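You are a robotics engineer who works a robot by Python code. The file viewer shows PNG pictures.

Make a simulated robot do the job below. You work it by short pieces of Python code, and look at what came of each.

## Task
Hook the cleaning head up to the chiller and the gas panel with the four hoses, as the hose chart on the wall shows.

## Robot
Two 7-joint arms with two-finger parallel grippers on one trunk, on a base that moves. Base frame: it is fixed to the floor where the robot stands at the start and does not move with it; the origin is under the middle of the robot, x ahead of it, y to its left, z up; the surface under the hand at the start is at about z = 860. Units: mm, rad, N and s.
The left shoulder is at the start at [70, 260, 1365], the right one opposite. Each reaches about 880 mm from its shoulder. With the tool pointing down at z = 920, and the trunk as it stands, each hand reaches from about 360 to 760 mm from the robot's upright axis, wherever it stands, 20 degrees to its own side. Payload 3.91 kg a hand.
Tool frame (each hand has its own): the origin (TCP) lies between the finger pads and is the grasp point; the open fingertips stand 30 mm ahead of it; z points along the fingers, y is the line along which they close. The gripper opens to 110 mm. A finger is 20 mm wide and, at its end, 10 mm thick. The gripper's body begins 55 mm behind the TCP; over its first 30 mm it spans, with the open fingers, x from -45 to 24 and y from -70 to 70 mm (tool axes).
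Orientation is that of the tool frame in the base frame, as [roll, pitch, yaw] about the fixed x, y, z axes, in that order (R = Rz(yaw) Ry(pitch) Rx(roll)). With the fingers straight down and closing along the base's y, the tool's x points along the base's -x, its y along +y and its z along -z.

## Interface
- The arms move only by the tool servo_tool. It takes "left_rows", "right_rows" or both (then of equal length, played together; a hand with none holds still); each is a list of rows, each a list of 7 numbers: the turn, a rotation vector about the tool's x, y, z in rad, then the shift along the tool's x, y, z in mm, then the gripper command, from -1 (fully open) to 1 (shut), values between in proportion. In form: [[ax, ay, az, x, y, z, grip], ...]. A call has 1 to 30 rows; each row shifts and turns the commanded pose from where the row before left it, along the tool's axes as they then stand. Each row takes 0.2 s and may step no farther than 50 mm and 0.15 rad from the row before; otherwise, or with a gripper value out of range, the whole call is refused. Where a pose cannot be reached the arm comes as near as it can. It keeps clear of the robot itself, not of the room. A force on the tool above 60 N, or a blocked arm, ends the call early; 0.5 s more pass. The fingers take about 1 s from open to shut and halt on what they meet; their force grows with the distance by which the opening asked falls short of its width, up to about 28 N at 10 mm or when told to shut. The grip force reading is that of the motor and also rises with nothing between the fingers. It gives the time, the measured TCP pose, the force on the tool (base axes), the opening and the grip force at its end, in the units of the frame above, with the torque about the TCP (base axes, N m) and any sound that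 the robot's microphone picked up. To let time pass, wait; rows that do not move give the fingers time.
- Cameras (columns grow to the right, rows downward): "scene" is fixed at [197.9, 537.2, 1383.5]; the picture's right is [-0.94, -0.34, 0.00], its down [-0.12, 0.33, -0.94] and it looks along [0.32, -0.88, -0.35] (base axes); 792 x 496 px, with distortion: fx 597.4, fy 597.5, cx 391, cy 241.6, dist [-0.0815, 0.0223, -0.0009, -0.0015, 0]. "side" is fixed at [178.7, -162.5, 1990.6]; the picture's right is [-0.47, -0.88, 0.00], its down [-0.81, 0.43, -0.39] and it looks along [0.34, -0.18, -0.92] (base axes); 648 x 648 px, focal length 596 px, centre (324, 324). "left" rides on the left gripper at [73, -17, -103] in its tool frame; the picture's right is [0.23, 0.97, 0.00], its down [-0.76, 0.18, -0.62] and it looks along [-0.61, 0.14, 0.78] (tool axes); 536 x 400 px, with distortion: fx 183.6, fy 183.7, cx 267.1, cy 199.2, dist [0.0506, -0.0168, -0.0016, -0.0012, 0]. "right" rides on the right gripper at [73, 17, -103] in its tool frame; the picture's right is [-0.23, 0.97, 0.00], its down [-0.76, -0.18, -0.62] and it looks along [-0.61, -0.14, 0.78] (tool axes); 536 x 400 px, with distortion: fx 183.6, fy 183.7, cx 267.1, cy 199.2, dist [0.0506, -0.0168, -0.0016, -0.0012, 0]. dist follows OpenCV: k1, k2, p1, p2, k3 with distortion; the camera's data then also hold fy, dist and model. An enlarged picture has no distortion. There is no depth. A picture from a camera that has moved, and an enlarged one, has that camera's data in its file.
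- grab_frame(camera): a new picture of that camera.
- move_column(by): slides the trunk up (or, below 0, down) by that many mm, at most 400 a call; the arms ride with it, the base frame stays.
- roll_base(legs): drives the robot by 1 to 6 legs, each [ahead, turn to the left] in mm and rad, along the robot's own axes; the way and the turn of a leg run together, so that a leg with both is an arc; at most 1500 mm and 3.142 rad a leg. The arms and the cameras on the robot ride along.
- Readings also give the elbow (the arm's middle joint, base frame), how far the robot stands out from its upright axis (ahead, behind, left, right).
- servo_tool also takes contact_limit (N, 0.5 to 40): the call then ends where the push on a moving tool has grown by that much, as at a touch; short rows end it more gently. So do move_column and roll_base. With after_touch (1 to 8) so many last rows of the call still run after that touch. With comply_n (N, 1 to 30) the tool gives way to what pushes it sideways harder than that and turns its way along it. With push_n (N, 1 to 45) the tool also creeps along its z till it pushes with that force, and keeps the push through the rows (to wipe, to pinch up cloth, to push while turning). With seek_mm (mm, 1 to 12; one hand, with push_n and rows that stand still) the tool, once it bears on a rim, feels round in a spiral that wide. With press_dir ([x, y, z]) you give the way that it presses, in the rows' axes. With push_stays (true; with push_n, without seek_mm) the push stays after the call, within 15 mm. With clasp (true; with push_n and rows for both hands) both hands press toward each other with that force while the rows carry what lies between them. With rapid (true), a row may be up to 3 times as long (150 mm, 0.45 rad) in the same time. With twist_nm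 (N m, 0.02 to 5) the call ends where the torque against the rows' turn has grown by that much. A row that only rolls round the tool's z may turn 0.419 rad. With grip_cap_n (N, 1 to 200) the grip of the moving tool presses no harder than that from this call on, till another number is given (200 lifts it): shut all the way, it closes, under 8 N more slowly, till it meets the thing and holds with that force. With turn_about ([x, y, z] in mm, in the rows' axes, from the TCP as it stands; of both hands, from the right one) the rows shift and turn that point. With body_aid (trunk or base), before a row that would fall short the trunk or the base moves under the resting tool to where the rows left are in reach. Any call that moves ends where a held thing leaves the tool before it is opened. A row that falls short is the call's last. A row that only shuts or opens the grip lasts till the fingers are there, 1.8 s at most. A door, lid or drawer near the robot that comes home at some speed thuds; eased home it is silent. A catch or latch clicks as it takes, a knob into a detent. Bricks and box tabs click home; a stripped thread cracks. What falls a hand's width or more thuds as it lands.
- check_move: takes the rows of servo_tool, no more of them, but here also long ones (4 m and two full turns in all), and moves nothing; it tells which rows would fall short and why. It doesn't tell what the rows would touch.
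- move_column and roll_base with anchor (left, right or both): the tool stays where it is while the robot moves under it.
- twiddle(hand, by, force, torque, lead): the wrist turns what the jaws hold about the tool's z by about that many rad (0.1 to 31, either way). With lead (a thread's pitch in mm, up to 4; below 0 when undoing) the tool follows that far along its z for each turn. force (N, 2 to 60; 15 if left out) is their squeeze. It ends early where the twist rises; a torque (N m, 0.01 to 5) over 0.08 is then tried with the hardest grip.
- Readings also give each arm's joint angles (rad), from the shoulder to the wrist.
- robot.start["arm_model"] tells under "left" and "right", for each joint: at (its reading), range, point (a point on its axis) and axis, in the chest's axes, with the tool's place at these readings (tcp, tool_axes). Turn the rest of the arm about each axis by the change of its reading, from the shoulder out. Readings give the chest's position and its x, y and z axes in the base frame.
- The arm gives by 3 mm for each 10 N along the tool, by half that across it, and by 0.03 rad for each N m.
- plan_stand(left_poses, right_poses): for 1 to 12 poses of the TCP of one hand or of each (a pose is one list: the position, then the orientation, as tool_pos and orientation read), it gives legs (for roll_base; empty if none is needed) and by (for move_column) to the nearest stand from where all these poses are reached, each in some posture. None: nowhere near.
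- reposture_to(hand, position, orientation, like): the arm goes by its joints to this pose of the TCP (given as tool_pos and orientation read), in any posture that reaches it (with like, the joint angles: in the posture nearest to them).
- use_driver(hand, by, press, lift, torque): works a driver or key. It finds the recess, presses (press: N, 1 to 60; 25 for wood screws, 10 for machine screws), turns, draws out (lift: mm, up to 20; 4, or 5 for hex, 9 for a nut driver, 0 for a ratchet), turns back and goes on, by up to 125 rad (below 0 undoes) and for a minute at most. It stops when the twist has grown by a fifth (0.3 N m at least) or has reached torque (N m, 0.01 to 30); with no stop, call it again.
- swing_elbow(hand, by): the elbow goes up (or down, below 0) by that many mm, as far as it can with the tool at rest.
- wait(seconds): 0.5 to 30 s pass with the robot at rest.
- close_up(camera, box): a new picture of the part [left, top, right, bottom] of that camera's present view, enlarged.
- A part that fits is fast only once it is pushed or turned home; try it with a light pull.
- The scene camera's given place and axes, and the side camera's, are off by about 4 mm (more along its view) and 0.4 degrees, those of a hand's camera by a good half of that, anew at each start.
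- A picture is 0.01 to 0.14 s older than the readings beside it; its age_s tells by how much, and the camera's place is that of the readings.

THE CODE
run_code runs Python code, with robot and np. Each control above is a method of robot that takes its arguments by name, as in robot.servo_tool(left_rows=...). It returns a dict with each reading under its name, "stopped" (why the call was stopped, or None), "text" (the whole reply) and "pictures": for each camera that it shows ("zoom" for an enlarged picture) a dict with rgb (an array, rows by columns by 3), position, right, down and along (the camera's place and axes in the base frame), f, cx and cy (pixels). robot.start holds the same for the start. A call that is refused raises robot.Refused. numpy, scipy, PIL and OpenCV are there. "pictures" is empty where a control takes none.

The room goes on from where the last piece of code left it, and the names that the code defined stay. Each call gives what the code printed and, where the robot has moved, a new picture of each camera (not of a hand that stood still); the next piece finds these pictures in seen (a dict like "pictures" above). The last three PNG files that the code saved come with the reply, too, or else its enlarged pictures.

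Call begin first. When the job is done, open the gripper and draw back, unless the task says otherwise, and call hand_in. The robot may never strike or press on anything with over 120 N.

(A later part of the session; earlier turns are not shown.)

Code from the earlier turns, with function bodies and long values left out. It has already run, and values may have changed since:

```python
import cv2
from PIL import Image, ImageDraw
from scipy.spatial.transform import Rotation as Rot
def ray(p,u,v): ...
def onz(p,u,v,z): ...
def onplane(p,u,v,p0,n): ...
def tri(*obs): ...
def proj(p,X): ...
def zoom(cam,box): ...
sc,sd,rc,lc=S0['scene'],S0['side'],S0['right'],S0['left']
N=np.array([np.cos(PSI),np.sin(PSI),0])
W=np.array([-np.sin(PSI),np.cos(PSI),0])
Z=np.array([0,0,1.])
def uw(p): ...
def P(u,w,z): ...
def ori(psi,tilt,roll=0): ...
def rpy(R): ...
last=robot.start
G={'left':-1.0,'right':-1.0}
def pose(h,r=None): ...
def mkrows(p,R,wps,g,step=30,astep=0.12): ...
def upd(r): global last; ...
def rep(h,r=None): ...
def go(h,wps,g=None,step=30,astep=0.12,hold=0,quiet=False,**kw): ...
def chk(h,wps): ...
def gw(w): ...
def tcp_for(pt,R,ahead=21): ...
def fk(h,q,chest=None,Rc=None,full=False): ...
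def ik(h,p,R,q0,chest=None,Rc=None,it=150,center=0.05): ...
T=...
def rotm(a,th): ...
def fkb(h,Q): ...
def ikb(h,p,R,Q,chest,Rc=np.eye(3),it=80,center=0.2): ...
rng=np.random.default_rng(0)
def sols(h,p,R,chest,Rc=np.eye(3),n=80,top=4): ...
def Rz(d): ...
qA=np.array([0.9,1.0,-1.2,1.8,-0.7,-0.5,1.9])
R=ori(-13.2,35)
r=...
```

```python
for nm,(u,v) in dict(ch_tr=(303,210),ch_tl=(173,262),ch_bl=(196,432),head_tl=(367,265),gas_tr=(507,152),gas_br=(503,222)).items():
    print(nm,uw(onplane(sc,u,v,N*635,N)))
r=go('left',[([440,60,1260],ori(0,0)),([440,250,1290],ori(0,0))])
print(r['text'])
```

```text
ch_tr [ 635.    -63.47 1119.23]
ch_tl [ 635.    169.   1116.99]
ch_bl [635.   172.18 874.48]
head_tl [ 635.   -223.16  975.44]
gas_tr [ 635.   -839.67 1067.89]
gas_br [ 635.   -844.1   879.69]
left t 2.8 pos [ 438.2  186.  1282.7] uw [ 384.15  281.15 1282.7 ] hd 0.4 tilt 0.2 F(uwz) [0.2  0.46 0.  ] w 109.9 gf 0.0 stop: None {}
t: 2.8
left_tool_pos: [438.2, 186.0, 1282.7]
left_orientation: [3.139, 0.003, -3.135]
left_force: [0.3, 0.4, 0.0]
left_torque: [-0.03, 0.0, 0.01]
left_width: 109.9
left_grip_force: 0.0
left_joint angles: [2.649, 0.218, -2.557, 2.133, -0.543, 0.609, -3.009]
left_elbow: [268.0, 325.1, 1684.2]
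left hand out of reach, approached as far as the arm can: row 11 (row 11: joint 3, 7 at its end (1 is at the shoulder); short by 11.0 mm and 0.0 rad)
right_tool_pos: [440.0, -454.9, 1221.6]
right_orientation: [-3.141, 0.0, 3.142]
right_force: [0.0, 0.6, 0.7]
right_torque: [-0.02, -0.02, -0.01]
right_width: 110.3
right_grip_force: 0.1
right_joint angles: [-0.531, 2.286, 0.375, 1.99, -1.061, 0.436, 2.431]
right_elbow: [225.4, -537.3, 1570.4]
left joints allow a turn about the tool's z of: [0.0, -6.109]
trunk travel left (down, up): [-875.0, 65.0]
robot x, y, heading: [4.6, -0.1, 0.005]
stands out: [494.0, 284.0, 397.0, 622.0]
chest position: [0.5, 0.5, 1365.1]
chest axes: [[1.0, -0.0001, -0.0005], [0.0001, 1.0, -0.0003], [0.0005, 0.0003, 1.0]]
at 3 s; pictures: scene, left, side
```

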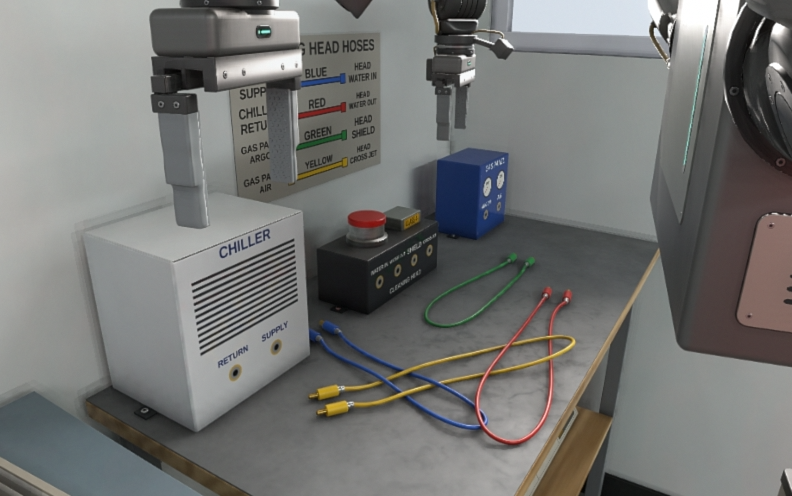

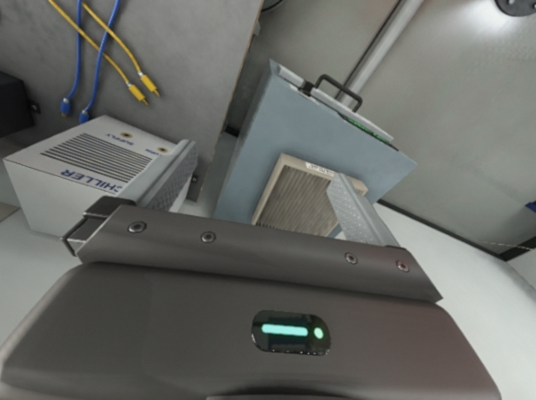

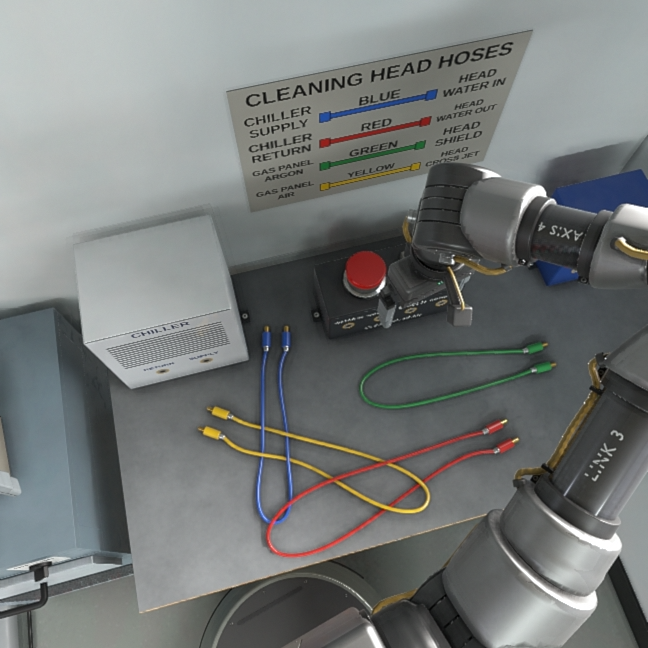

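```python
r=upd(robot.reposture_to(hand='left',position=[440,455,1290],orientation=rpy(ori(0,0)),like=[-0.53,2.29,0.38,1.99,-1.06,0.44,2.43]));rep('left');print(r['left_joint angles'],r['left_elbow'])
r=chk('left',[([380,600,1290],ori(25,0)),([200,700,1290],ori(55,0))])
r=go('right',[(P(520,-370,1060),ori(-13.2,35))]);print(r['right_joint angles'],r['right_elbow'])
```

```text
left t 9.1 pos [ 440.8  453.8 1289.3] uw [ 325.53  542.47 1289.3 ] hd -0.2 tilt -0.4 F(uwz) [-0.41  0.42  0.7 ] w 109.9 gf 0.0 stop: None {}
[-0.422, 2.337, 0.414, 1.922, -1.178, 0.592, 2.363] [206.6, 523.2, 1601.3]
every row is in reach
right t 10.9 pos [ 421.9 -478.1 1060.3] uw [ 519.93 -369.13 1060.3 ] hd -13.4 tilt 35.1 F(uwz) [-0.47  0.71  0.2 ] w 110.3 gf 0.0 stop: None {}
[-0.836, 1.812, 0.281, 2.292, -0.611, -0.731, 2.395] [161.3, -625.5, 1413.7]
at 11 s; pictures: scene, right, left, side
```

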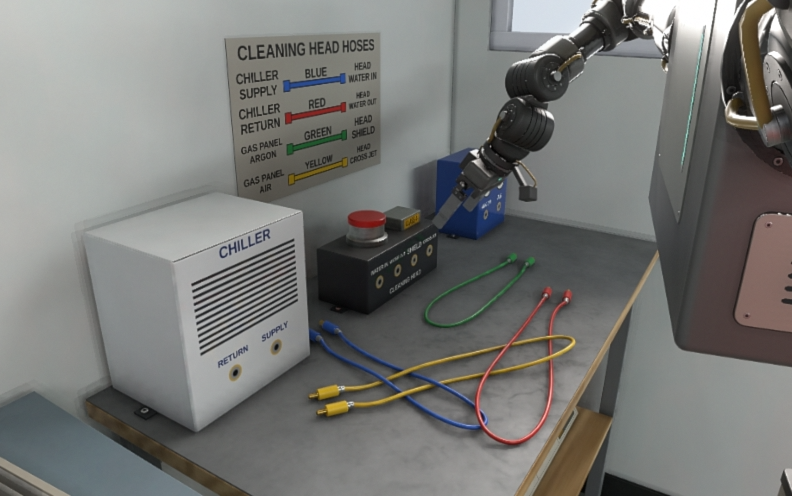

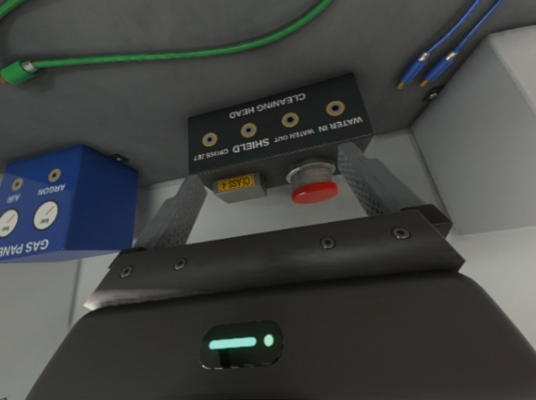

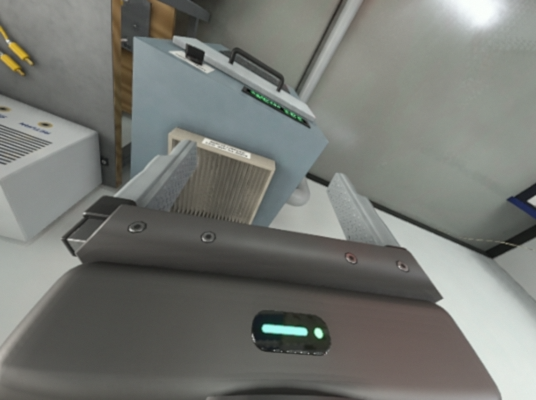

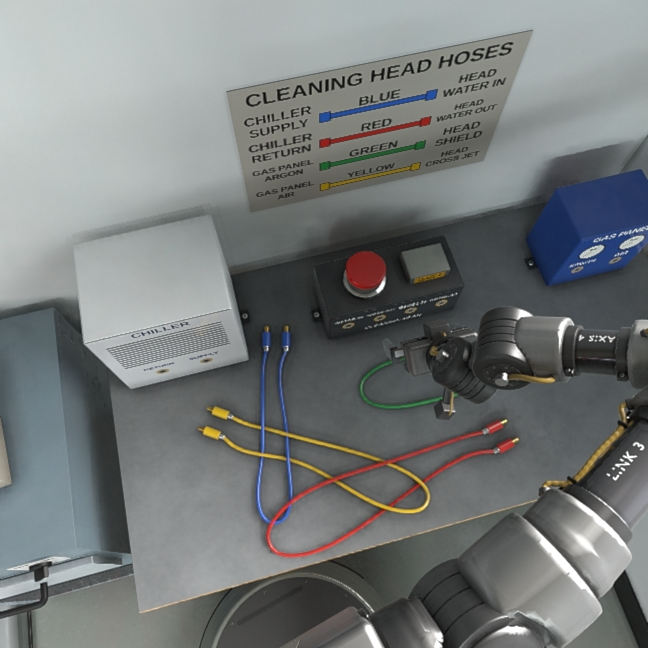

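```python
r=go('left',[([380,600,1290],ori(25,0)),([200,700,1290],ori(55,0))])
SOCK={'ret':P(635,91,920),'sup':P(635,8,920),'in':P(636,-273,920),'out':P(636,-334,920),'sh':P(636,-398,920),'cj':P(636,-460,920),'ar':P(640,-742,925),'air':P(638,-817,925)}
SZ={'right':(536,400),'left':(536,400),'scene':(792,496),'side':(648,648)}
def frame(cam): return robot.grab_frame(camera=cam)['pictures'][cam]
def zoom_at(cam,X,full=None,mag=6):
    full=full or frame(cam);u,v=proj(full,X);w,h=SZ[cam];bw,bh=w/mag,h/mag
    if not(5<u<w-5 and 5<v<h-5) or np.dot(X-full['position'],full['along'])<20: return None
    l=np.clip(u-bw/2,0,w-bw);t=np.clip(v-bh/2,0,h-bh)
    return zoom(cam,[l,t,l+bw,t+bh])
def rect(p,X,e1,e2,half=(22,22),res=0.1):
    a=np.arange(-half[0],half[0],res);b=np.arange(-half[1],half[1],res);A,B=np.meshgrid(a,b)
    pts=X+A[...,None]*e1+B[...,None]*e2
    if p.get('dist') is None:
        d=pts-p['position'];zz=d@p['along'];uv=np.stack([d@p['right']/zz*p['f']+p['cx'],d@p['down']/zz*p.get('fy',p['f'])+p['cy']],-1)
    else: uv=proj(p,pts.reshape(-1,3)).reshape(*A.shape,2)
    uv=uv.astype(np.float32)
    return cv2.remap(p['rgb'],uv[...,0],uv[...,1],cv2.INTER_LINEAR),A,B
def findsock(p,X):
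    im,A,B=rect(p,X,-W,-Z,half=(26,26))
    f=cv2.GaussianBlur(im.astype(np.float32),(0,0),2)
    gold=(f[...,0]+f[...,1])/2-f[...,2]
    gold=np.clip(gold,0,None)
    best=None
    for R0 in (10.,):
        k=np.hypot(*np.meshgrid(np.arange(-130,131),np.arange(-130,131)))*0.1
        ker=np.exp(-((k-R0)/1.3)**2).astype(np.float32);ker-=ker.mean()
        c=cv2.filter2D(gold,-1,ker,borderType=cv2.BORDER_CONSTANT)
        i=np.unravel_index(np.argmax(c),c.shape)
    cx,cy=A[i],B[i]
    for it in range(3):
        pts=[]
        for t in np.linspace(0,2*np.pi,72,endpoint=False):
            rr=np.arange(6,14,0.1);xs=(cx+rr*np.cos(t)+26)/0.1;ys=(cy+rr*np.sin(t)+26)/0.1
            g=cv2.remap(gold,xs[None].astype(np.float32),ys[None].astype(np.float32),cv2.INTER_LINEAR)[0]
            if g.max()>12:
                wt=np.clip(g-0.5*g.max(),0,None);r_=(wt*rr).sum()/wt.sum();pts.append((cx+r_*np.cos(t),cy+r_*np.sin(t)))
        pts=np.array(pts)
        if len(pts)<40: return None
        s=np.linalg.lstsq(np.c_[2*pts,np.ones(len(pts))],(pts**2).sum(1),rcond=None)[0];cx,cy=s[:2];rad=np.sqrt(s[2]+cx*cx+cy*cy)
    rms=np.std(np.hypot(pts[:,0]-cx,pts[:,1]-cy))
    Xc=X-cx*W-cy*Z
    cv2.circle(im,(int((cx+26)*10),int((cy+26)*10)),int(rad*10),(255,0,0),1)
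    return dict(X=Xc,uv=proj(p,Xc),rad=rad,rms=rms,n=len(pts),im=im)
OBS=[]
def survey(cam,names,save=True):
    full=frame(cam);ims=[]
    for nm in names:
        dist=np.linalg.norm(SOCK[nm]-full['position'])
        z=zoom_at(cam,SOCK[nm],full,mag=6 if dist>200 else 4)
        if z is None: continue
        s=findsock(z,SOCK[nm])
        if s is None: print(nm,'none');continue
        ok=s['rms']<0.45 and s['n']>64
        print(cam,nm,uw(s['X']),'r %.2f rms %.2f n %d'%(s['rad'],s['rms'],s['n']),'' if ok else 'REJ')
        ims.append(cv2.resize(s['im'],(260,260)))
        if ok: OBS.append(dict(cam=cam,nm=nm,p={k:v for k,v in z.items() if k!='rgb'},uv=s['uv'],tool=pose(cam) if cam in G else None,q=last.get(cam+'_joint angles')))
    if ims and save: Image.fromarray(np.hstack(ims)).save('sv_%s.png'%cam)
survey('right',['in','out','sh','cj','ar','air'])
survey('scene',list(SOCK));survey('side',list(SOCK))
```

```text
left t 14.1 pos [ 198.7  697.9 1289.3] uw [  34.08  724.83 1289.3 ] hd 55.3 tilt 0.1 F(uwz) [ 0.19 -0.37 -0.5 ] w 109.9 gf 0.0 stop: None {}
right in [ 636.   -273.9   915.04] r 10.66 rms 0.02 n 72 
right out [ 636.   -338.53  915.11] r 10.63 rms 0.01 n 72 
right sh [ 636.   -402.87  915.3 ] r 10.62 rms 0.02 n 72 
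right cj [ 636.   -467.17  915.33] r 10.61 rms 0.02 n 72 
right ar [ 640.   -765.82  912.8 ] r 10.61 rms 0.03 n 41 REJ
air none
scene ret [635.    95.1  925.39] r 10.36 rms 0.05 n 72 
scene sup [635.    12.78 925.98] r 10.34 rms 0.05 n 72 
scene in [ 636.   -263.36  927.51] r 10.32 rms 0.04 n 72 
scene out [ 636.   -325.5   927.99] r 10.29 rms 0.05 n 72 
scene sh [ 636.   -387.34  928.45] r 10.27 rms 0.06 n 72 
scene cj [ 636.   -449.48  928.85] r 10.28 rms 0.05 n 72 
scene ar [ 640.   -739.31  927.83] r 9.93 rms 0.18 n 72 
scene air [ 638.   -815.07  930.12] r 9.85 rms 0.19 n 72 
side ret [635.    88.76 911.31] r 10.50 rms 0.04 n 72 
side sup [635.     4.49 911.98] r 10.49 rms 0.04 n 72 
side in [ 636.   -278.05  911.66] r 10.65 rms 0.07 n 72 
side out [ 636.   -342.17  912.15] r 10.63 rms 0.08 n 72 
side sh [ 636.   -406.13  912.64] r 10.63 rms 0.08 n 72 
side cj [ 636.   -470.14  913.13] r 10.64 rms 0.08 n 72 
ar none
air none
at 14 s; pictures: scene, left, side, sv_right.png, sv_side.png
```

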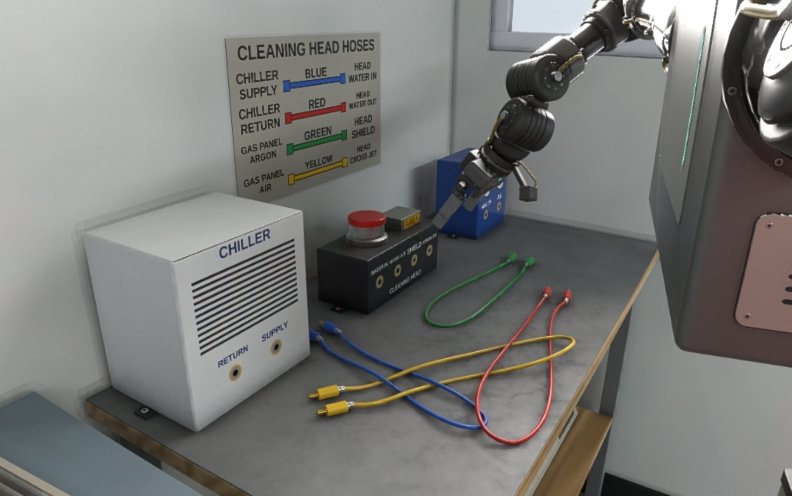

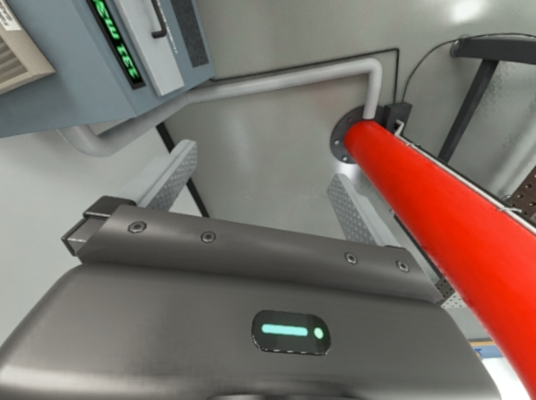

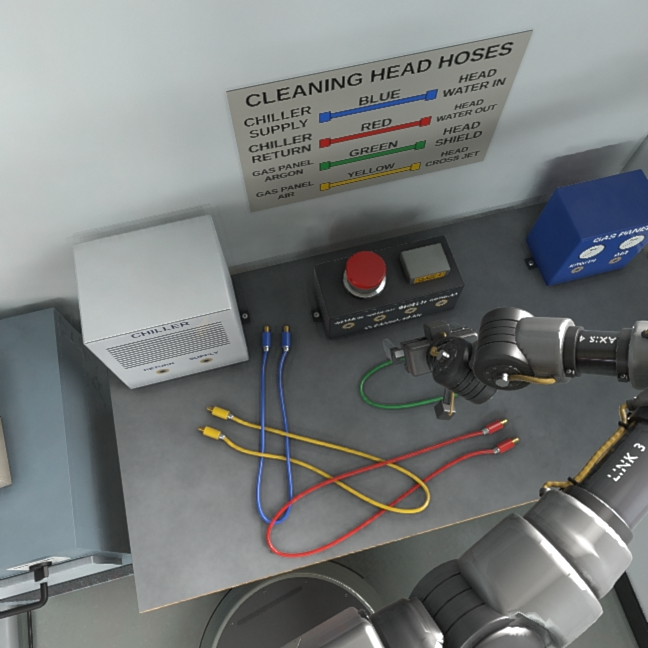

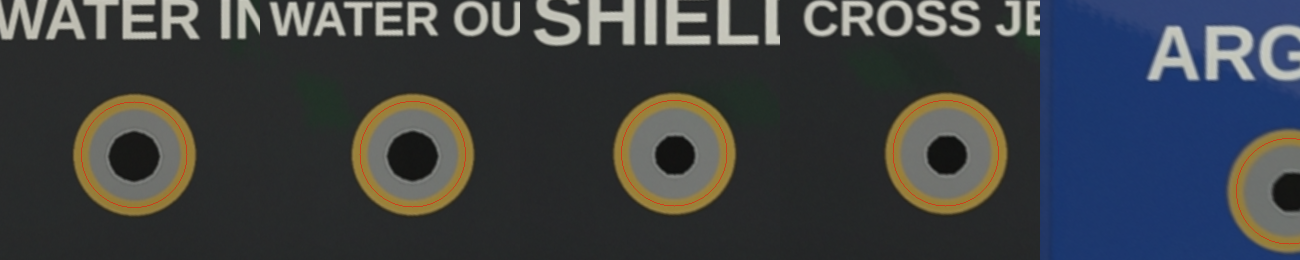

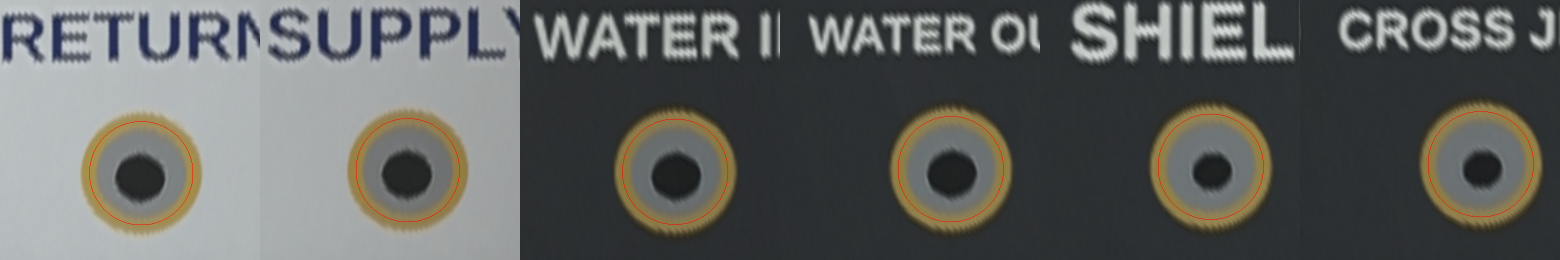

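```python
lc1=frame('left')
for uv in ((365,140),(345,135),(385,120),(345,160),(190,95),(375,62),(210,75)): print(uv,onz(lc1,*uv,0))
SOCK['ar']=P(637,-760,917);SOCK['air']=P(637,-838,917)
for (u,w,z,hd,tl) in [(520,-370,990,-13.2,35),(560,-370,950,-13.2,35),(540,-500,990,12,35),(520,-560,1020,-15,25),(540,-300,1000,-13,20)]:
    R=ori(hd,tl);p,R0=pose('right')
    c=robot.check_move(right_rows=mkrows(p,R0,[(P(u,w,z),R)],-1))
    if 'every row' not in c['text']: print(c['text']);continue
    r=go('right',[(P(u,w,z),R)],hold=2);print(r['right_joint angles'],r['right_elbow'],r['chest position'])
    survey('right',['in','out','sh','cj','ar','air'],save=False)
```

```text
(365, 140) [-318.33 1395.      0.  ]
(345, 135) [-183.79 1299.51    0.  ]
(385, 120) [-454.47 1297.      0.  ]
(345, 160) [-160.23 1508.82    0.  ]
(190, 95) [735.35 658.87   0.  ]
(375, 62) [-395.78  923.74   -0.  ]
(210, 75) [552.72 613.74   0.  ]
right t 15.5 pos [ 421.  -480.   989.3] uw [ 519.49 -371.18  989.3 ] hd -13.5 tilt 35.2 F(uwz) [-0.42 -0.82 -0.3 ] w 110.3 gf 0.1 stop: None {}
[-1.166, 1.953, 0.213, 2.166, -0.112, -0.791, 2.208] [218.6, -609.0, 1395.4] [-0.0, 1.0, 1366.3]
in none
right out [ 636.   -336.57  915.66] r 10.65 rms 0.01 n 72 
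right sh [ 636.   -401.02  915.72] r 10.64 rms 0.01 n 72 
right cj [ 636.   -465.41  915.71] r 10.62 rms 0.02 n 72 
right ar [ 637.   -758.    915.18] r 10.42 rms 0.06 n 72 
right air [ 637.   -841.05  915.26] r 10.36 rms 0.07 n 72 
right hand would fall short: row 1, 2 (row 1: joint 1 at its end (1 is at the shoulder); short by 16.0 mm and 0.0 rad; another posture of the arm reaches the last pose; with body_aid the robot looks for a place from which the rows are in reach)
right t 17.2 pos [ 413.2 -607.7  989.6] uw [ 541.05 -497.29  989.6 ] hd 12.5 tilt 34.9 F(uwz) [-0.01 -0.41  0.3 ] w 110.3 gf 0.1 stop: None {}
[-0.602, 1.754, -0.347, 1.735, 0.003, 0.028, 1.569] [128.8, -637.9, 1399.8] [0.1, 1.4, 1367.9]
in none
out none
right sh [ 636.   -400.53  916.9 ] r 10.69 rms 0.01 n 72 
right cj [ 636.   -465.43  916.78] r 10.70 rms 0.02 n 72 
right t 18.7 pos [ 377.7 -666.8 1020.7] uw [ 519.99 -562.93 1020.7 ] hd -15.0 tilt 25.2 F(uwz) [ 0.17 -0.27 -0.6 ] w 110.3 gf 0.1 stop: None {}
[-0.445, 1.929, -0.553, 1.796, -0.148, -0.105, 2.115] [142.6, -620.8, 1458.6] [1.0, 0.2, 1365.4]
right in [ 636.   -274.01  915.8 ] r 10.63 rms 0.03 n 72 
right out [ 636.   -338.47  915.86] r 10.61 rms 0.01 n 72 
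right sh [ 636.   -402.86  915.92] r 10.59 rms 0.01 n 72 
cj none
right ar [ 637.   -760.39  915.43] r 10.48 rms 0.03 n 72 
right air [ 637.   -844.44  915.42] r 10.45 rms 0.04 n 72 
right t 21.4 pos [ 456.7 -414.2  999.8] uw [ 539.22 -298.97  999.8 ] hd -13.0 tilt 19.9 F(uwz) [-0.58  0.28  0.  ] w 110.3 gf 0.1 stop: None {}
[-1.14, 2.375, 0.262, 2.1, -0.431, -0.475, 2.798] [331.4, -517.4, 1456.0] [0.7, 0.1, 1365.7]
right in [ 636.   -272.97  915.54] r 10.65 rms 0.02 n 72 
right out [ 636.   -337.47  915.6 ] r 10.62 rms 0.01 n 72 
right sh [ 636.   -401.79  915.69] r 10.64 rms 0.05 n 44 REJ
right cj [ 636.   -465.94  915.78] r 10.63 rms 0.07 n 44 REJ
at 21 s; pictures: scene, right, side, 096_zoom.png, 097_zoom.png, 098_zoom.png
```

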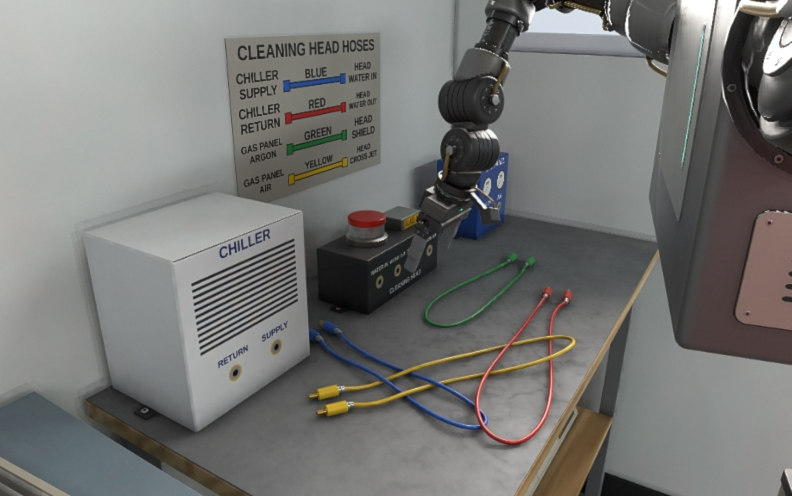

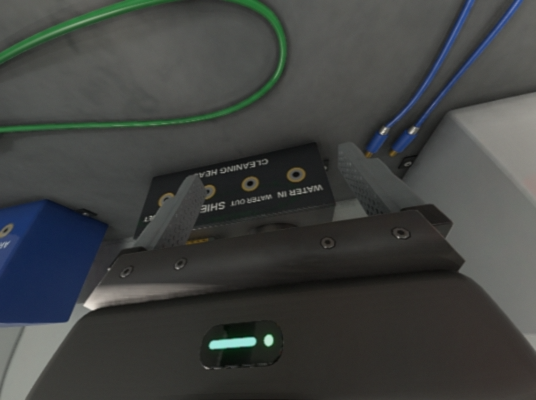

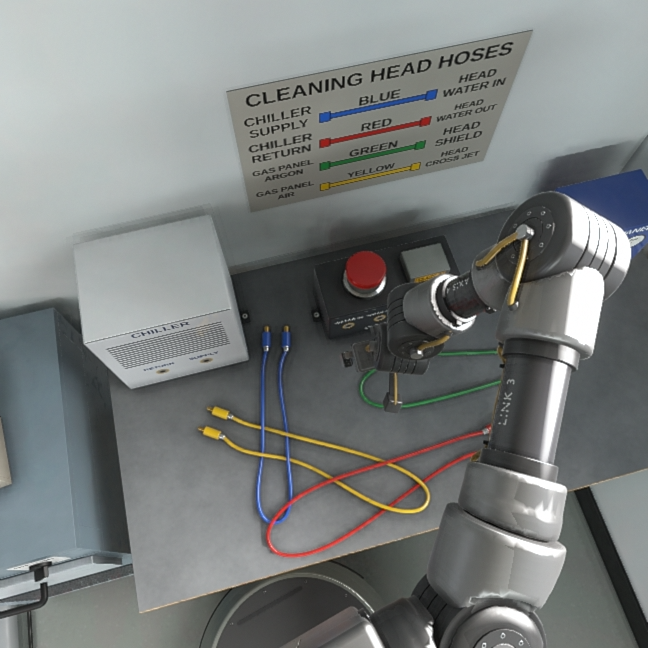

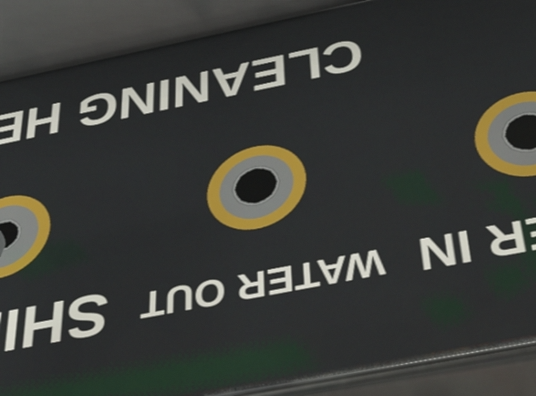

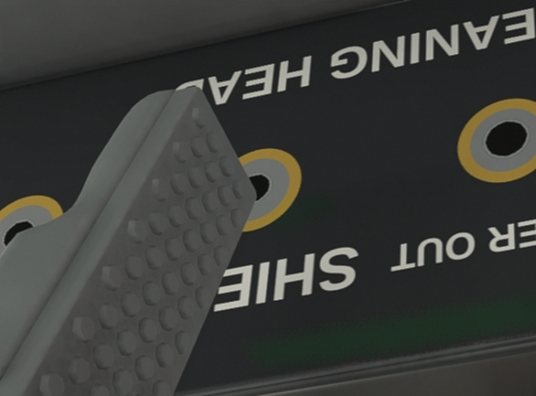

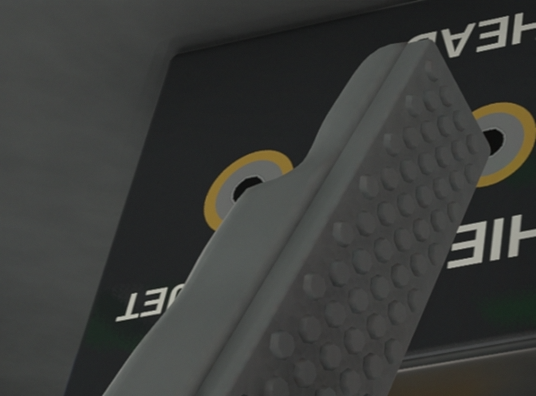

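```python
r=go('right',[(P(520,-480,1060),ori(-13.2,30))]);print(r['right_joint angles'],r['right_elbow'])
r=upd(robot.swing_elbow(hand='right',by=-170));print(r['text'])
```

```text
right t 23.3 pos [ 397.6 -585.5 1059.7] uw [ 520.79 -479.24 1059.7 ] hd -13.3 tilt 30.1 F(uwz) [ 0.62 -0.47 -0.7 ] w 110.3 gf 0.1 stop: None {}
[-0.305, 1.944, -0.513, 2.066, -0.246, -0.339, 2.164] [134.1, -619.8, 1476.0]
t: 27.3
left_tool_pos: [198.9, 698.5, 1288.0]
left_orientation: [-3.138, 0.0, -2.179]
left_force: [0.5, -0.3, -0.5]
left_torque: [0.01, -0.04, 0.01]
left_width: 109.9
left_grip_force: 0.0
left_joint angles: [0.405, 2.309, -0.754, 1.747, -1.211, 0.618, 2.403]
left_elbow: [-1.4, 551.5, 1588.1]
right_tool_pos: [396.8, -586.6, 1057.8]
right_orientation: [3.14, 0.525, 2.906]
right_force: [0.3, 0.1, -1.3]
right_torque: [0.0, -0.04, 0.02]
right_width: 110.3
right_grip_force: 0.1
right_joint angles: [1.778, 1.7, -2.025, 2.054, -0.89, -0.4, 2.023]
right_elbow: [53.4, -638.9, 1345.3]
right hand out of reach, approached as far as the arm can: row 1
trunk travel left (down, up): [-875.0, 65.0]
robot x, y, heading: [4.7, -0.1, 0.005]
stands out: [434.0, 284.0, 750.0, 706.0]
chest position: [0.3, 0.0, 1360.8]
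chest axes: [[1.0, 0.0, -0.0001], [0.0, 1.0, 0.0001], [0.0001, -0.0001, 1.0]]
at 27 s; pictures: scene, right, side
```

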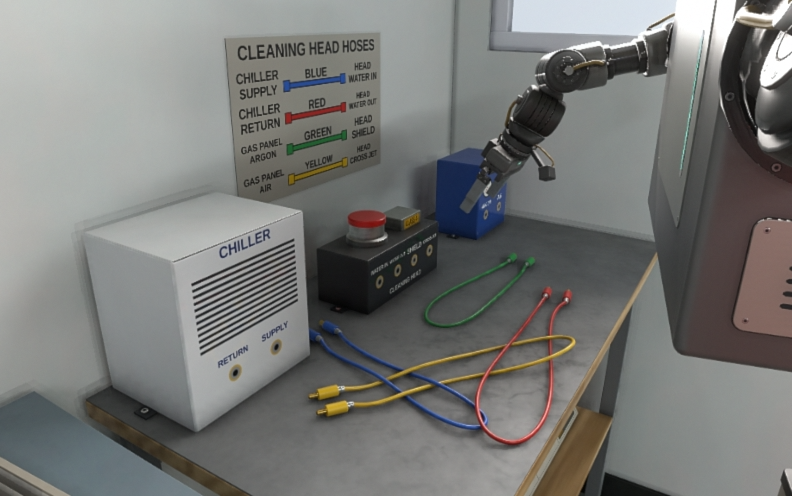

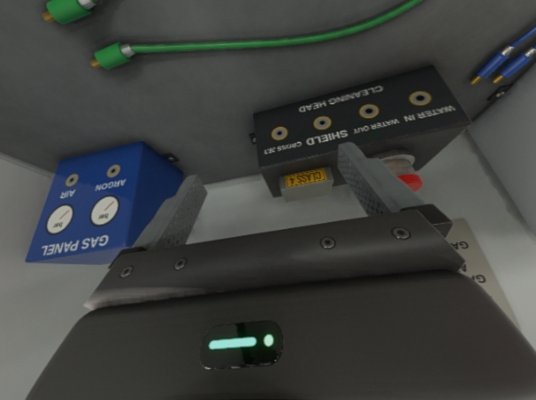

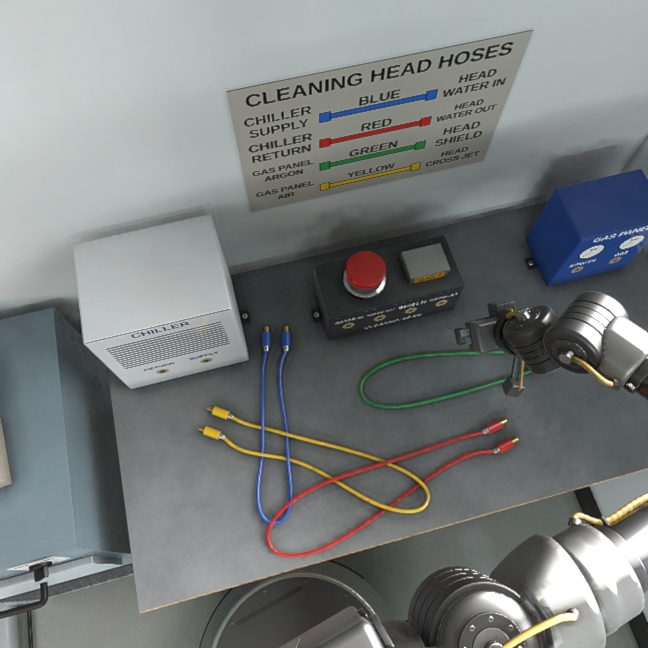

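```python
SOCK.update({'ret':P(636,90,915.5),'sup':P(636,7,915.5),'in':P(636,-273,915.5),'out':P(636,-337.5,915.5),'sh':P(636,-402,915.5),'cj':P(636,-466,915.5),'ar':P(636,-759,915.5),'air':P(636,-843,915.5)})
def ok(h,wps,show=True):
    p,R0=pose(h);rows=mkrows(p,R0,wps,G[h],50,0.15)
    if len(rows)>30: rows=mkrows(p,R0,wps,G[h],150,0.5)
    c=robot.check_move(**{h+'_rows':rows})
    good='every row' in c['text']
    if not good and show: print(c['text'])
    return good
def jq(h='right'): print('  q',last[h+'_joint angles'],'elbow',uw(np.array(last[h+'_elbow'])),'chest',last['chest position'])
survey('right',['in','out','sh','cj','ar','air'],save=False)
for (u,w,z,hd,tl) in [(570,-400,960,-13.2,35),(560,-300,950,0,35),(520,-200,1000,0,35),(520,-50,1000,0,35)]:
    wp=[(P(u,w,z),ori(hd,tl))]
    if not ok('right',wp): continue
    r=go('right',wp,hold=2);jq()
    survey('right',list(SOCK),save=False)
```

```text
right in [ 636.   -273.36  912.62] r 10.64 rms 0.03 n 72 
right out [ 636.   -337.89  912.58] r 10.62 rms 0.01 n 72 
right sh [ 636.   -402.29  912.73] r 10.61 rms 0.01 n 72 
right cj [ 636.   -466.64  912.76] r 10.62 rms 0.02 n 72 
right ar [ 636.   -759.    912.86] r 10.43 rms 0.03 n 72 
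right air [ 636.   -842.81  913.01] r 10.41 rms 0.05 n 72 
right t 29.0 pos [ 461.1 -517.7  962.5] uw [ 567.13 -398.73  962.5 ] hd -13.4 tilt 34.8 F(uwz) [-0.63  0.06  0.2 ] w 110.3 gf 0.0 stop: None {}
  q [1.372, 1.347, -2.091, 1.93, -0.351, -0.632, 2.054] elbow [ 314.27 -566.5  1330.8 ] chest [-1.2, -0.4, 1366.0]
sup none
right in [ 636.   -272.87  915.18] r 10.72 rms 0.02 n 72 
right out [ 636.   -338.2   915.08] r 10.51 rms 0.31 n 65 
right sh [ 636.   -402.65  915.09] r 10.66 rms 0.01 n 72 
right cj [ 636.   -467.28  915.14] r 10.67 rms 0.01 n 72 
right ar [ 636.   -760.06  914.98] r 10.47 rms 0.05 n 72 
right t 30.5 pos [ 479.4 -422.2  948.9] uw [ 563.14 -301.57  948.9 ] hd 0.2 tilt 35.1 F(uwz) [ 0.41 -0.01  0.1 ] w 110.3 gf 0.0 stop: None {}
  q [1.335, 1.194, -2.105, 1.993, -0.281, -0.688, 1.944] elbow [ 357.07 -535.31 1313.5 ] chest [-0.4, -1.0, 1365.1]
right sup [636.    15.88 914.82] r 10.88 rms 0.03 n 72 
right in [ 636.   -274.13  914.83] r 10.79 rms 0.02 n 72 
right out [ 636.   -339.49  914.81] r 10.75 rms 0.02 n 72 
right sh [ 636.   -404.77  914.62] r 10.57 rms 0.23 n 54 REJ
right cj [ 636.   -469.54  914.78] r 10.72 rms 0.02 n 72 
ar none
right t 32.3 pos [ 459.3 -313.1 1000.8] uw [ 518.66 -199.95 1000.8 ] hd 0.2 tilt 35.1 F(uwz) [-0.64  0.98 -0.3 ] w 110.3 gf 0.2 stop: None {}
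  q [1.51, 0.925, -2.119, 2.267, -0.796, -0.963, 2.618] elbow [ 432.25 -459.95 1331.4 ] chest [-0.6, -1.3, 1362.4]
right ret [636.    95.73 915.03] r 10.72 rms 0.02 n 72 
right sup [636.    10.27 915.02] r 10.71 rms 0.02 n 72 
right in [ 636.   -275.45  914.78] r 10.65 rms 0.05 n 72 
right out [ 636.   -339.95  914.83] r 10.64 rms 0.02 n 72 
right sh [ 636.   -404.34  914.81] r 10.63 rms 0.02 n 72 
right cj [ 636.   -468.67  914.77] r 10.62 rms 0.02 n 72 
air none
right hand would fall short: row 2, 3 (row 2: joint 5, 7 at its end (1 is at the shoulder); short by 26.0 mm and 0.0 rad; another posture of the arm reaches the last pose; with body_aid the robot looks for a place from which the rows are in reach)
at 32 s; pictures: scene, right, side, 135_zoom.png, 136_zoom.png, 137_zoom.png
```

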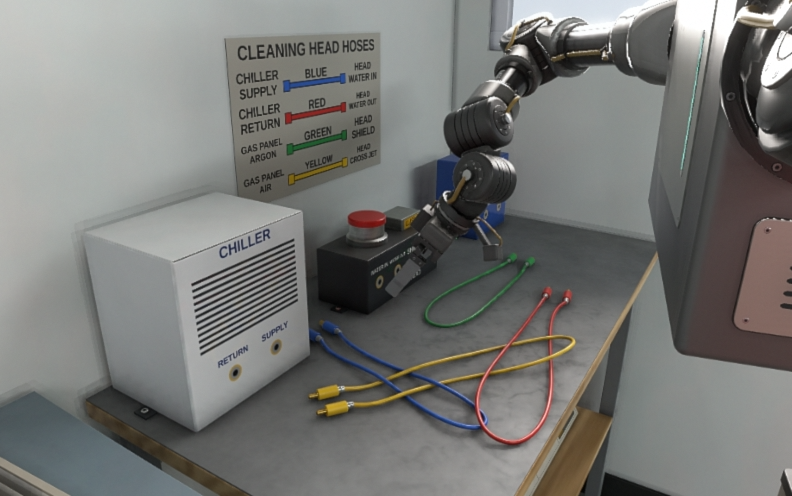

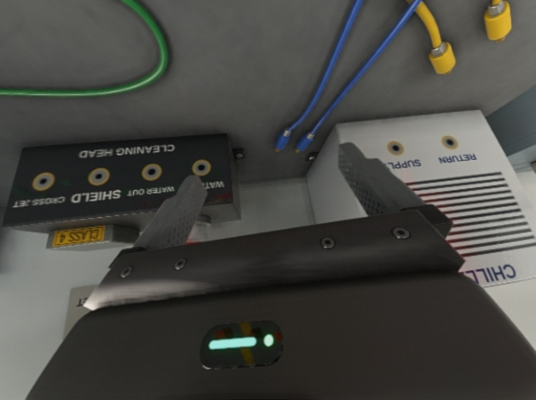

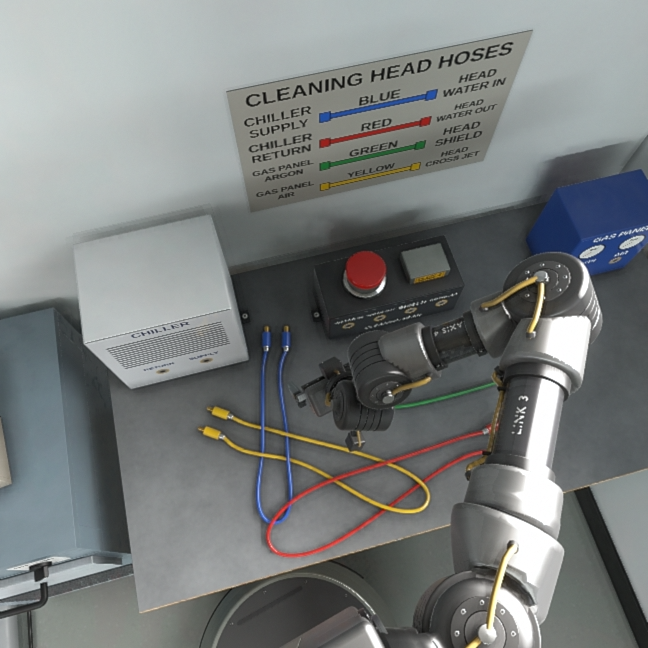

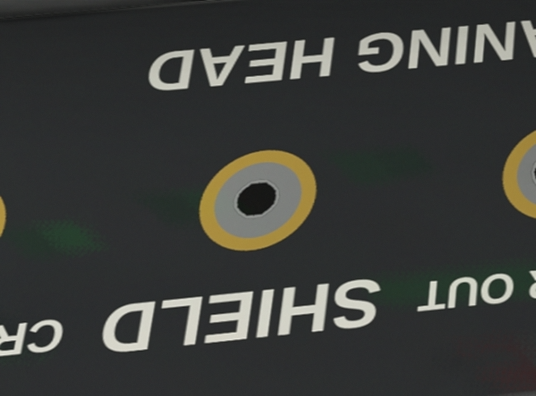

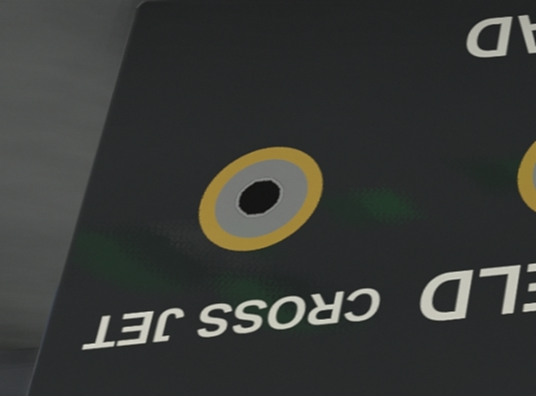

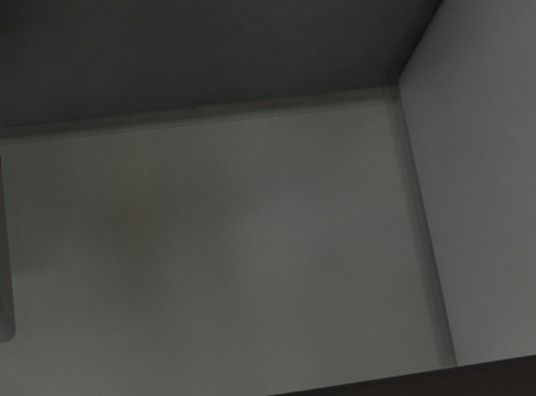

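```python
from scipy.optimize import least_squares
def Rc_(p): return np.stack([p['right'],p['down'],p['along']],1)
views={}
for o in OBS:
    if o['cam']=='right':
        key=tuple(np.round(o['tool'][0],1))
        if key not in views:
            views[key]=len(views);tp,tR=o['tool']
            print(tR.T@(o['p']['position']-tp),np.degrees(Rot.from_matrix(tR.T@Rc_(o['p'])).as_rotvec()))
def bundle(sp=0.7,sa=0.002):
    views={}
    for o in OBS:
        if o['cam']=='right': o['v']=views.setdefault(tuple(np.round(o['tool'][0],1)),len(views))
    names=list(SOCK);nv=len(views)
    def unpack(x): return dict(zip(names,x[:24].reshape(8,3))),dict(zip(['right','scene','side'],x[24:42].reshape(3,6))),x[42:].reshape(nv,6)
    def res(x):
        S,C,V=unpack(x);out=[]
        for o in OBS:
            p=o['p'];R=Rc_(p);c=C[o['cam']]
            pos=p['position']+R@c[:3];R=R@Rot.from_rotvec(c[3:]/1000).as_matrix()
            if o['cam']=='right':
                v=V[o['v']];Rv=Rot.from_rotvec(v[3:]/1000).as_matrix();pos=o['tool'][0]+Rv@(pos-o['tool'][0])+v[:3];R=Rv@R
            d=R.T@(S[o['nm']]-pos)
            e=np.array([d[0]/d[2]-(o['uv'][0]-p['cx'])/p['f'],d[1]/d[2]-(o['uv'][1]-p['cy'])/p['f']])
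            out+=list(e/(0.0006 if o['cam']=='right' else 0.0002))
        out+=list(C['right'][:3]/2.2)+list(C['right'][3:]/4)
        for k in('scene','side'): out+=list(C[k][:3]/5)+list(C[k][3:]/7)
        out+=list((V[:,:3]/sp).ravel())+list((V[:,3:]/1000/sa).ravel())
        return np.array(out)
    x0=np.r_[np.array([SOCK[n] for n in names]).ravel(),np.zeros(18+6*nv)]
    s=least_squares(res,x0,loss='soft_l1')
    S,C,V=unpack(s.x);sd_=np.sqrt(np.diag(np.linalg.inv(s.jac.T@s.jac)))
    for i,n in enumerate(names): print(n,uw(S[n]),sd_[3*i:3*i+3])
    print(C,sd_[24:30]);print(V);print('rms',np.sqrt(np.mean(s.fun[:2*len(OBS)]**2)))
    return S,C
S,C=bundle()
```

```text
[  73.51   16.97 -103.05] [-27.33 -34.63  98.72]
[  74.18   18.69 -102.85] [-27.53 -34.33  98.7 ]
[  72.82   17.24 -104.78] [-27.36 -34.57  98.82]
[  72.88   17.99 -101.99] [-27.22 -34.68  98.78]
[  72.09   17.06 -103.18] [-27.42 -34.52  98.86]
[  72.67   18.06 -101.81] [-27.43 -34.59  98.7 ]
[  72.16   17.32 -102.26] [-27.28 -34.44  98.85]
[  74.81   17.2  -104.35] [-27.32 -34.54  98.76]
[  72.17   17.27 -102.57] [-27.31 -34.62  98.81]
ret [631.93  89.62 916.06] [1.85 2.07 2.24]
sup [632.3    5.86 915.93] [1.71 2.   2.16]
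in [ 633.72 -275.63  915.44] [1.46 1.88 2.01]
out [ 634.03 -339.63  915.3 ] [1.45 1.89 2.  ]
sh [ 634.37 -403.53  915.19] [1.46 1.91 2.02]
cj [ 634.66 -467.55  915.07] [1.5  1.88 2.04]
ar [ 636.   -759.64  914.46] [1.86 2.73 2.43]
air [ 636.54 -843.87  914.24] [2.02 3.6  2.65]
{'right': array([-1.35, -0.32,  0.78,  2.39,  0.05, -0.75]), 'scene': array([ 1.52,  2.98, -0.69, -3.74,  6.49, -1.38]), 'side': array([-0.62,  0.41, -0.17, -0.67, -0.83, -1.12])} [1.71 1.86 1.41 3.47 2.37 2.09]
[[ 0.02  0.23 -0.04  0.31  0.    0.06]
 [-0.18 -1.33 -0.15 -0.6   0.3  -1.95]
 [-0.06 -0.33 -1.52 -0.59  0.65 -0.33]
 [-0.07  0.89 -0.13  0.75  0.13  1.43]
 [-0.51 -1.12 -0.22 -0.43  0.47 -0.54]
 [-0.12  0.2   2.61  0.19 -0.52  1.21]
 [ 0.38  0.1   0.14 -0.16 -0.16  0.02]
 [ 1.46  0.2   0.1   0.58 -0.35 -0.32]
 [-0.11  0.24  0.31 -0.02 -0.16  0.56]]
rms 0.271366778147566
at 32 s; pictures: none, as the robot has not moved
```

```python
SOCK.update(S);CAL=C
def fix(cam,p):
    if cam not in CAL: return p
    p=dict(p);R=Rc_(p);c=CAL[cam];p['position']=p['position']+R@c[:3];R=R@Rot.from_rotvec(c[3:]/1000).as_matrix()
    p['right'],p['down'],p['along']=R.T;return p
def shot(cam,X,mag=6):
    z=zoom_at(cam,np.array(X,float),frame(cam),mag);return None if z is None else fix(cam,z)
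def gridimg(im,A,B,c0,lab,stepmm=10,sgn=(1,1)):
    im=Image.fromarray(im);d=ImageDraw.Draw(im,'RGBA');res=A[0,1]-A[0,0]
    for ax,(M,c,s) in enumerate(((A,c0[0],sgn[0]),(B,c0[1],sgn[1]))):
        lo,hi=sorted((c+s*M.min(),c+s*M.max()))
        for v in np.arange(np.ceil(lo/stepmm)*stepmm,hi,stepmm):
            k=((v-c)*s-M.min())/res
            if ax==0: d.line([k,0,k,im.size[1]],fill=(255,255,255,60));d.text((k+2,2),'%d'%v,fill=(255,255,0,255))
            else: d.line([0,k,im.size[0],k],fill=(255,255,255,60));d.text((2,k+2),'%d'%v,fill=(0,255,255,255))
    return np.array(im)
def top(p,u,w,z=868,half=(50,50),res=0.2,stepmm=10):
    im,A,B=rect(p,P(u,w,z),-W,-N,half,res);return gridimg(im,A,B,(w,u),'',stepmm,(-1,-1))
ims=[]
for (u,w) in ((530,20),(665,-140),(368,-505),(492,-640)):
    z=shot('side',P(u,w,868),6);ims.append(top(z,u,w))
Image.fromarray(np.vstack([np.hstack(ims[:2]),np.hstack(ims[2:])])).save('a.png')
ims=[]
for (u,w) in ((530,20),(665,-140),(368,-505),(492,-640)):
    z=shot('scene',P(u,w,868),6);ims.append(top(z,u,w))
Image.fromarray(np.vstack([np.hstack(ims[:2]),np.hstack(ims[2:])])).save('b.png')
```

```text
at 32 s; pictures: a.png, b.png
```

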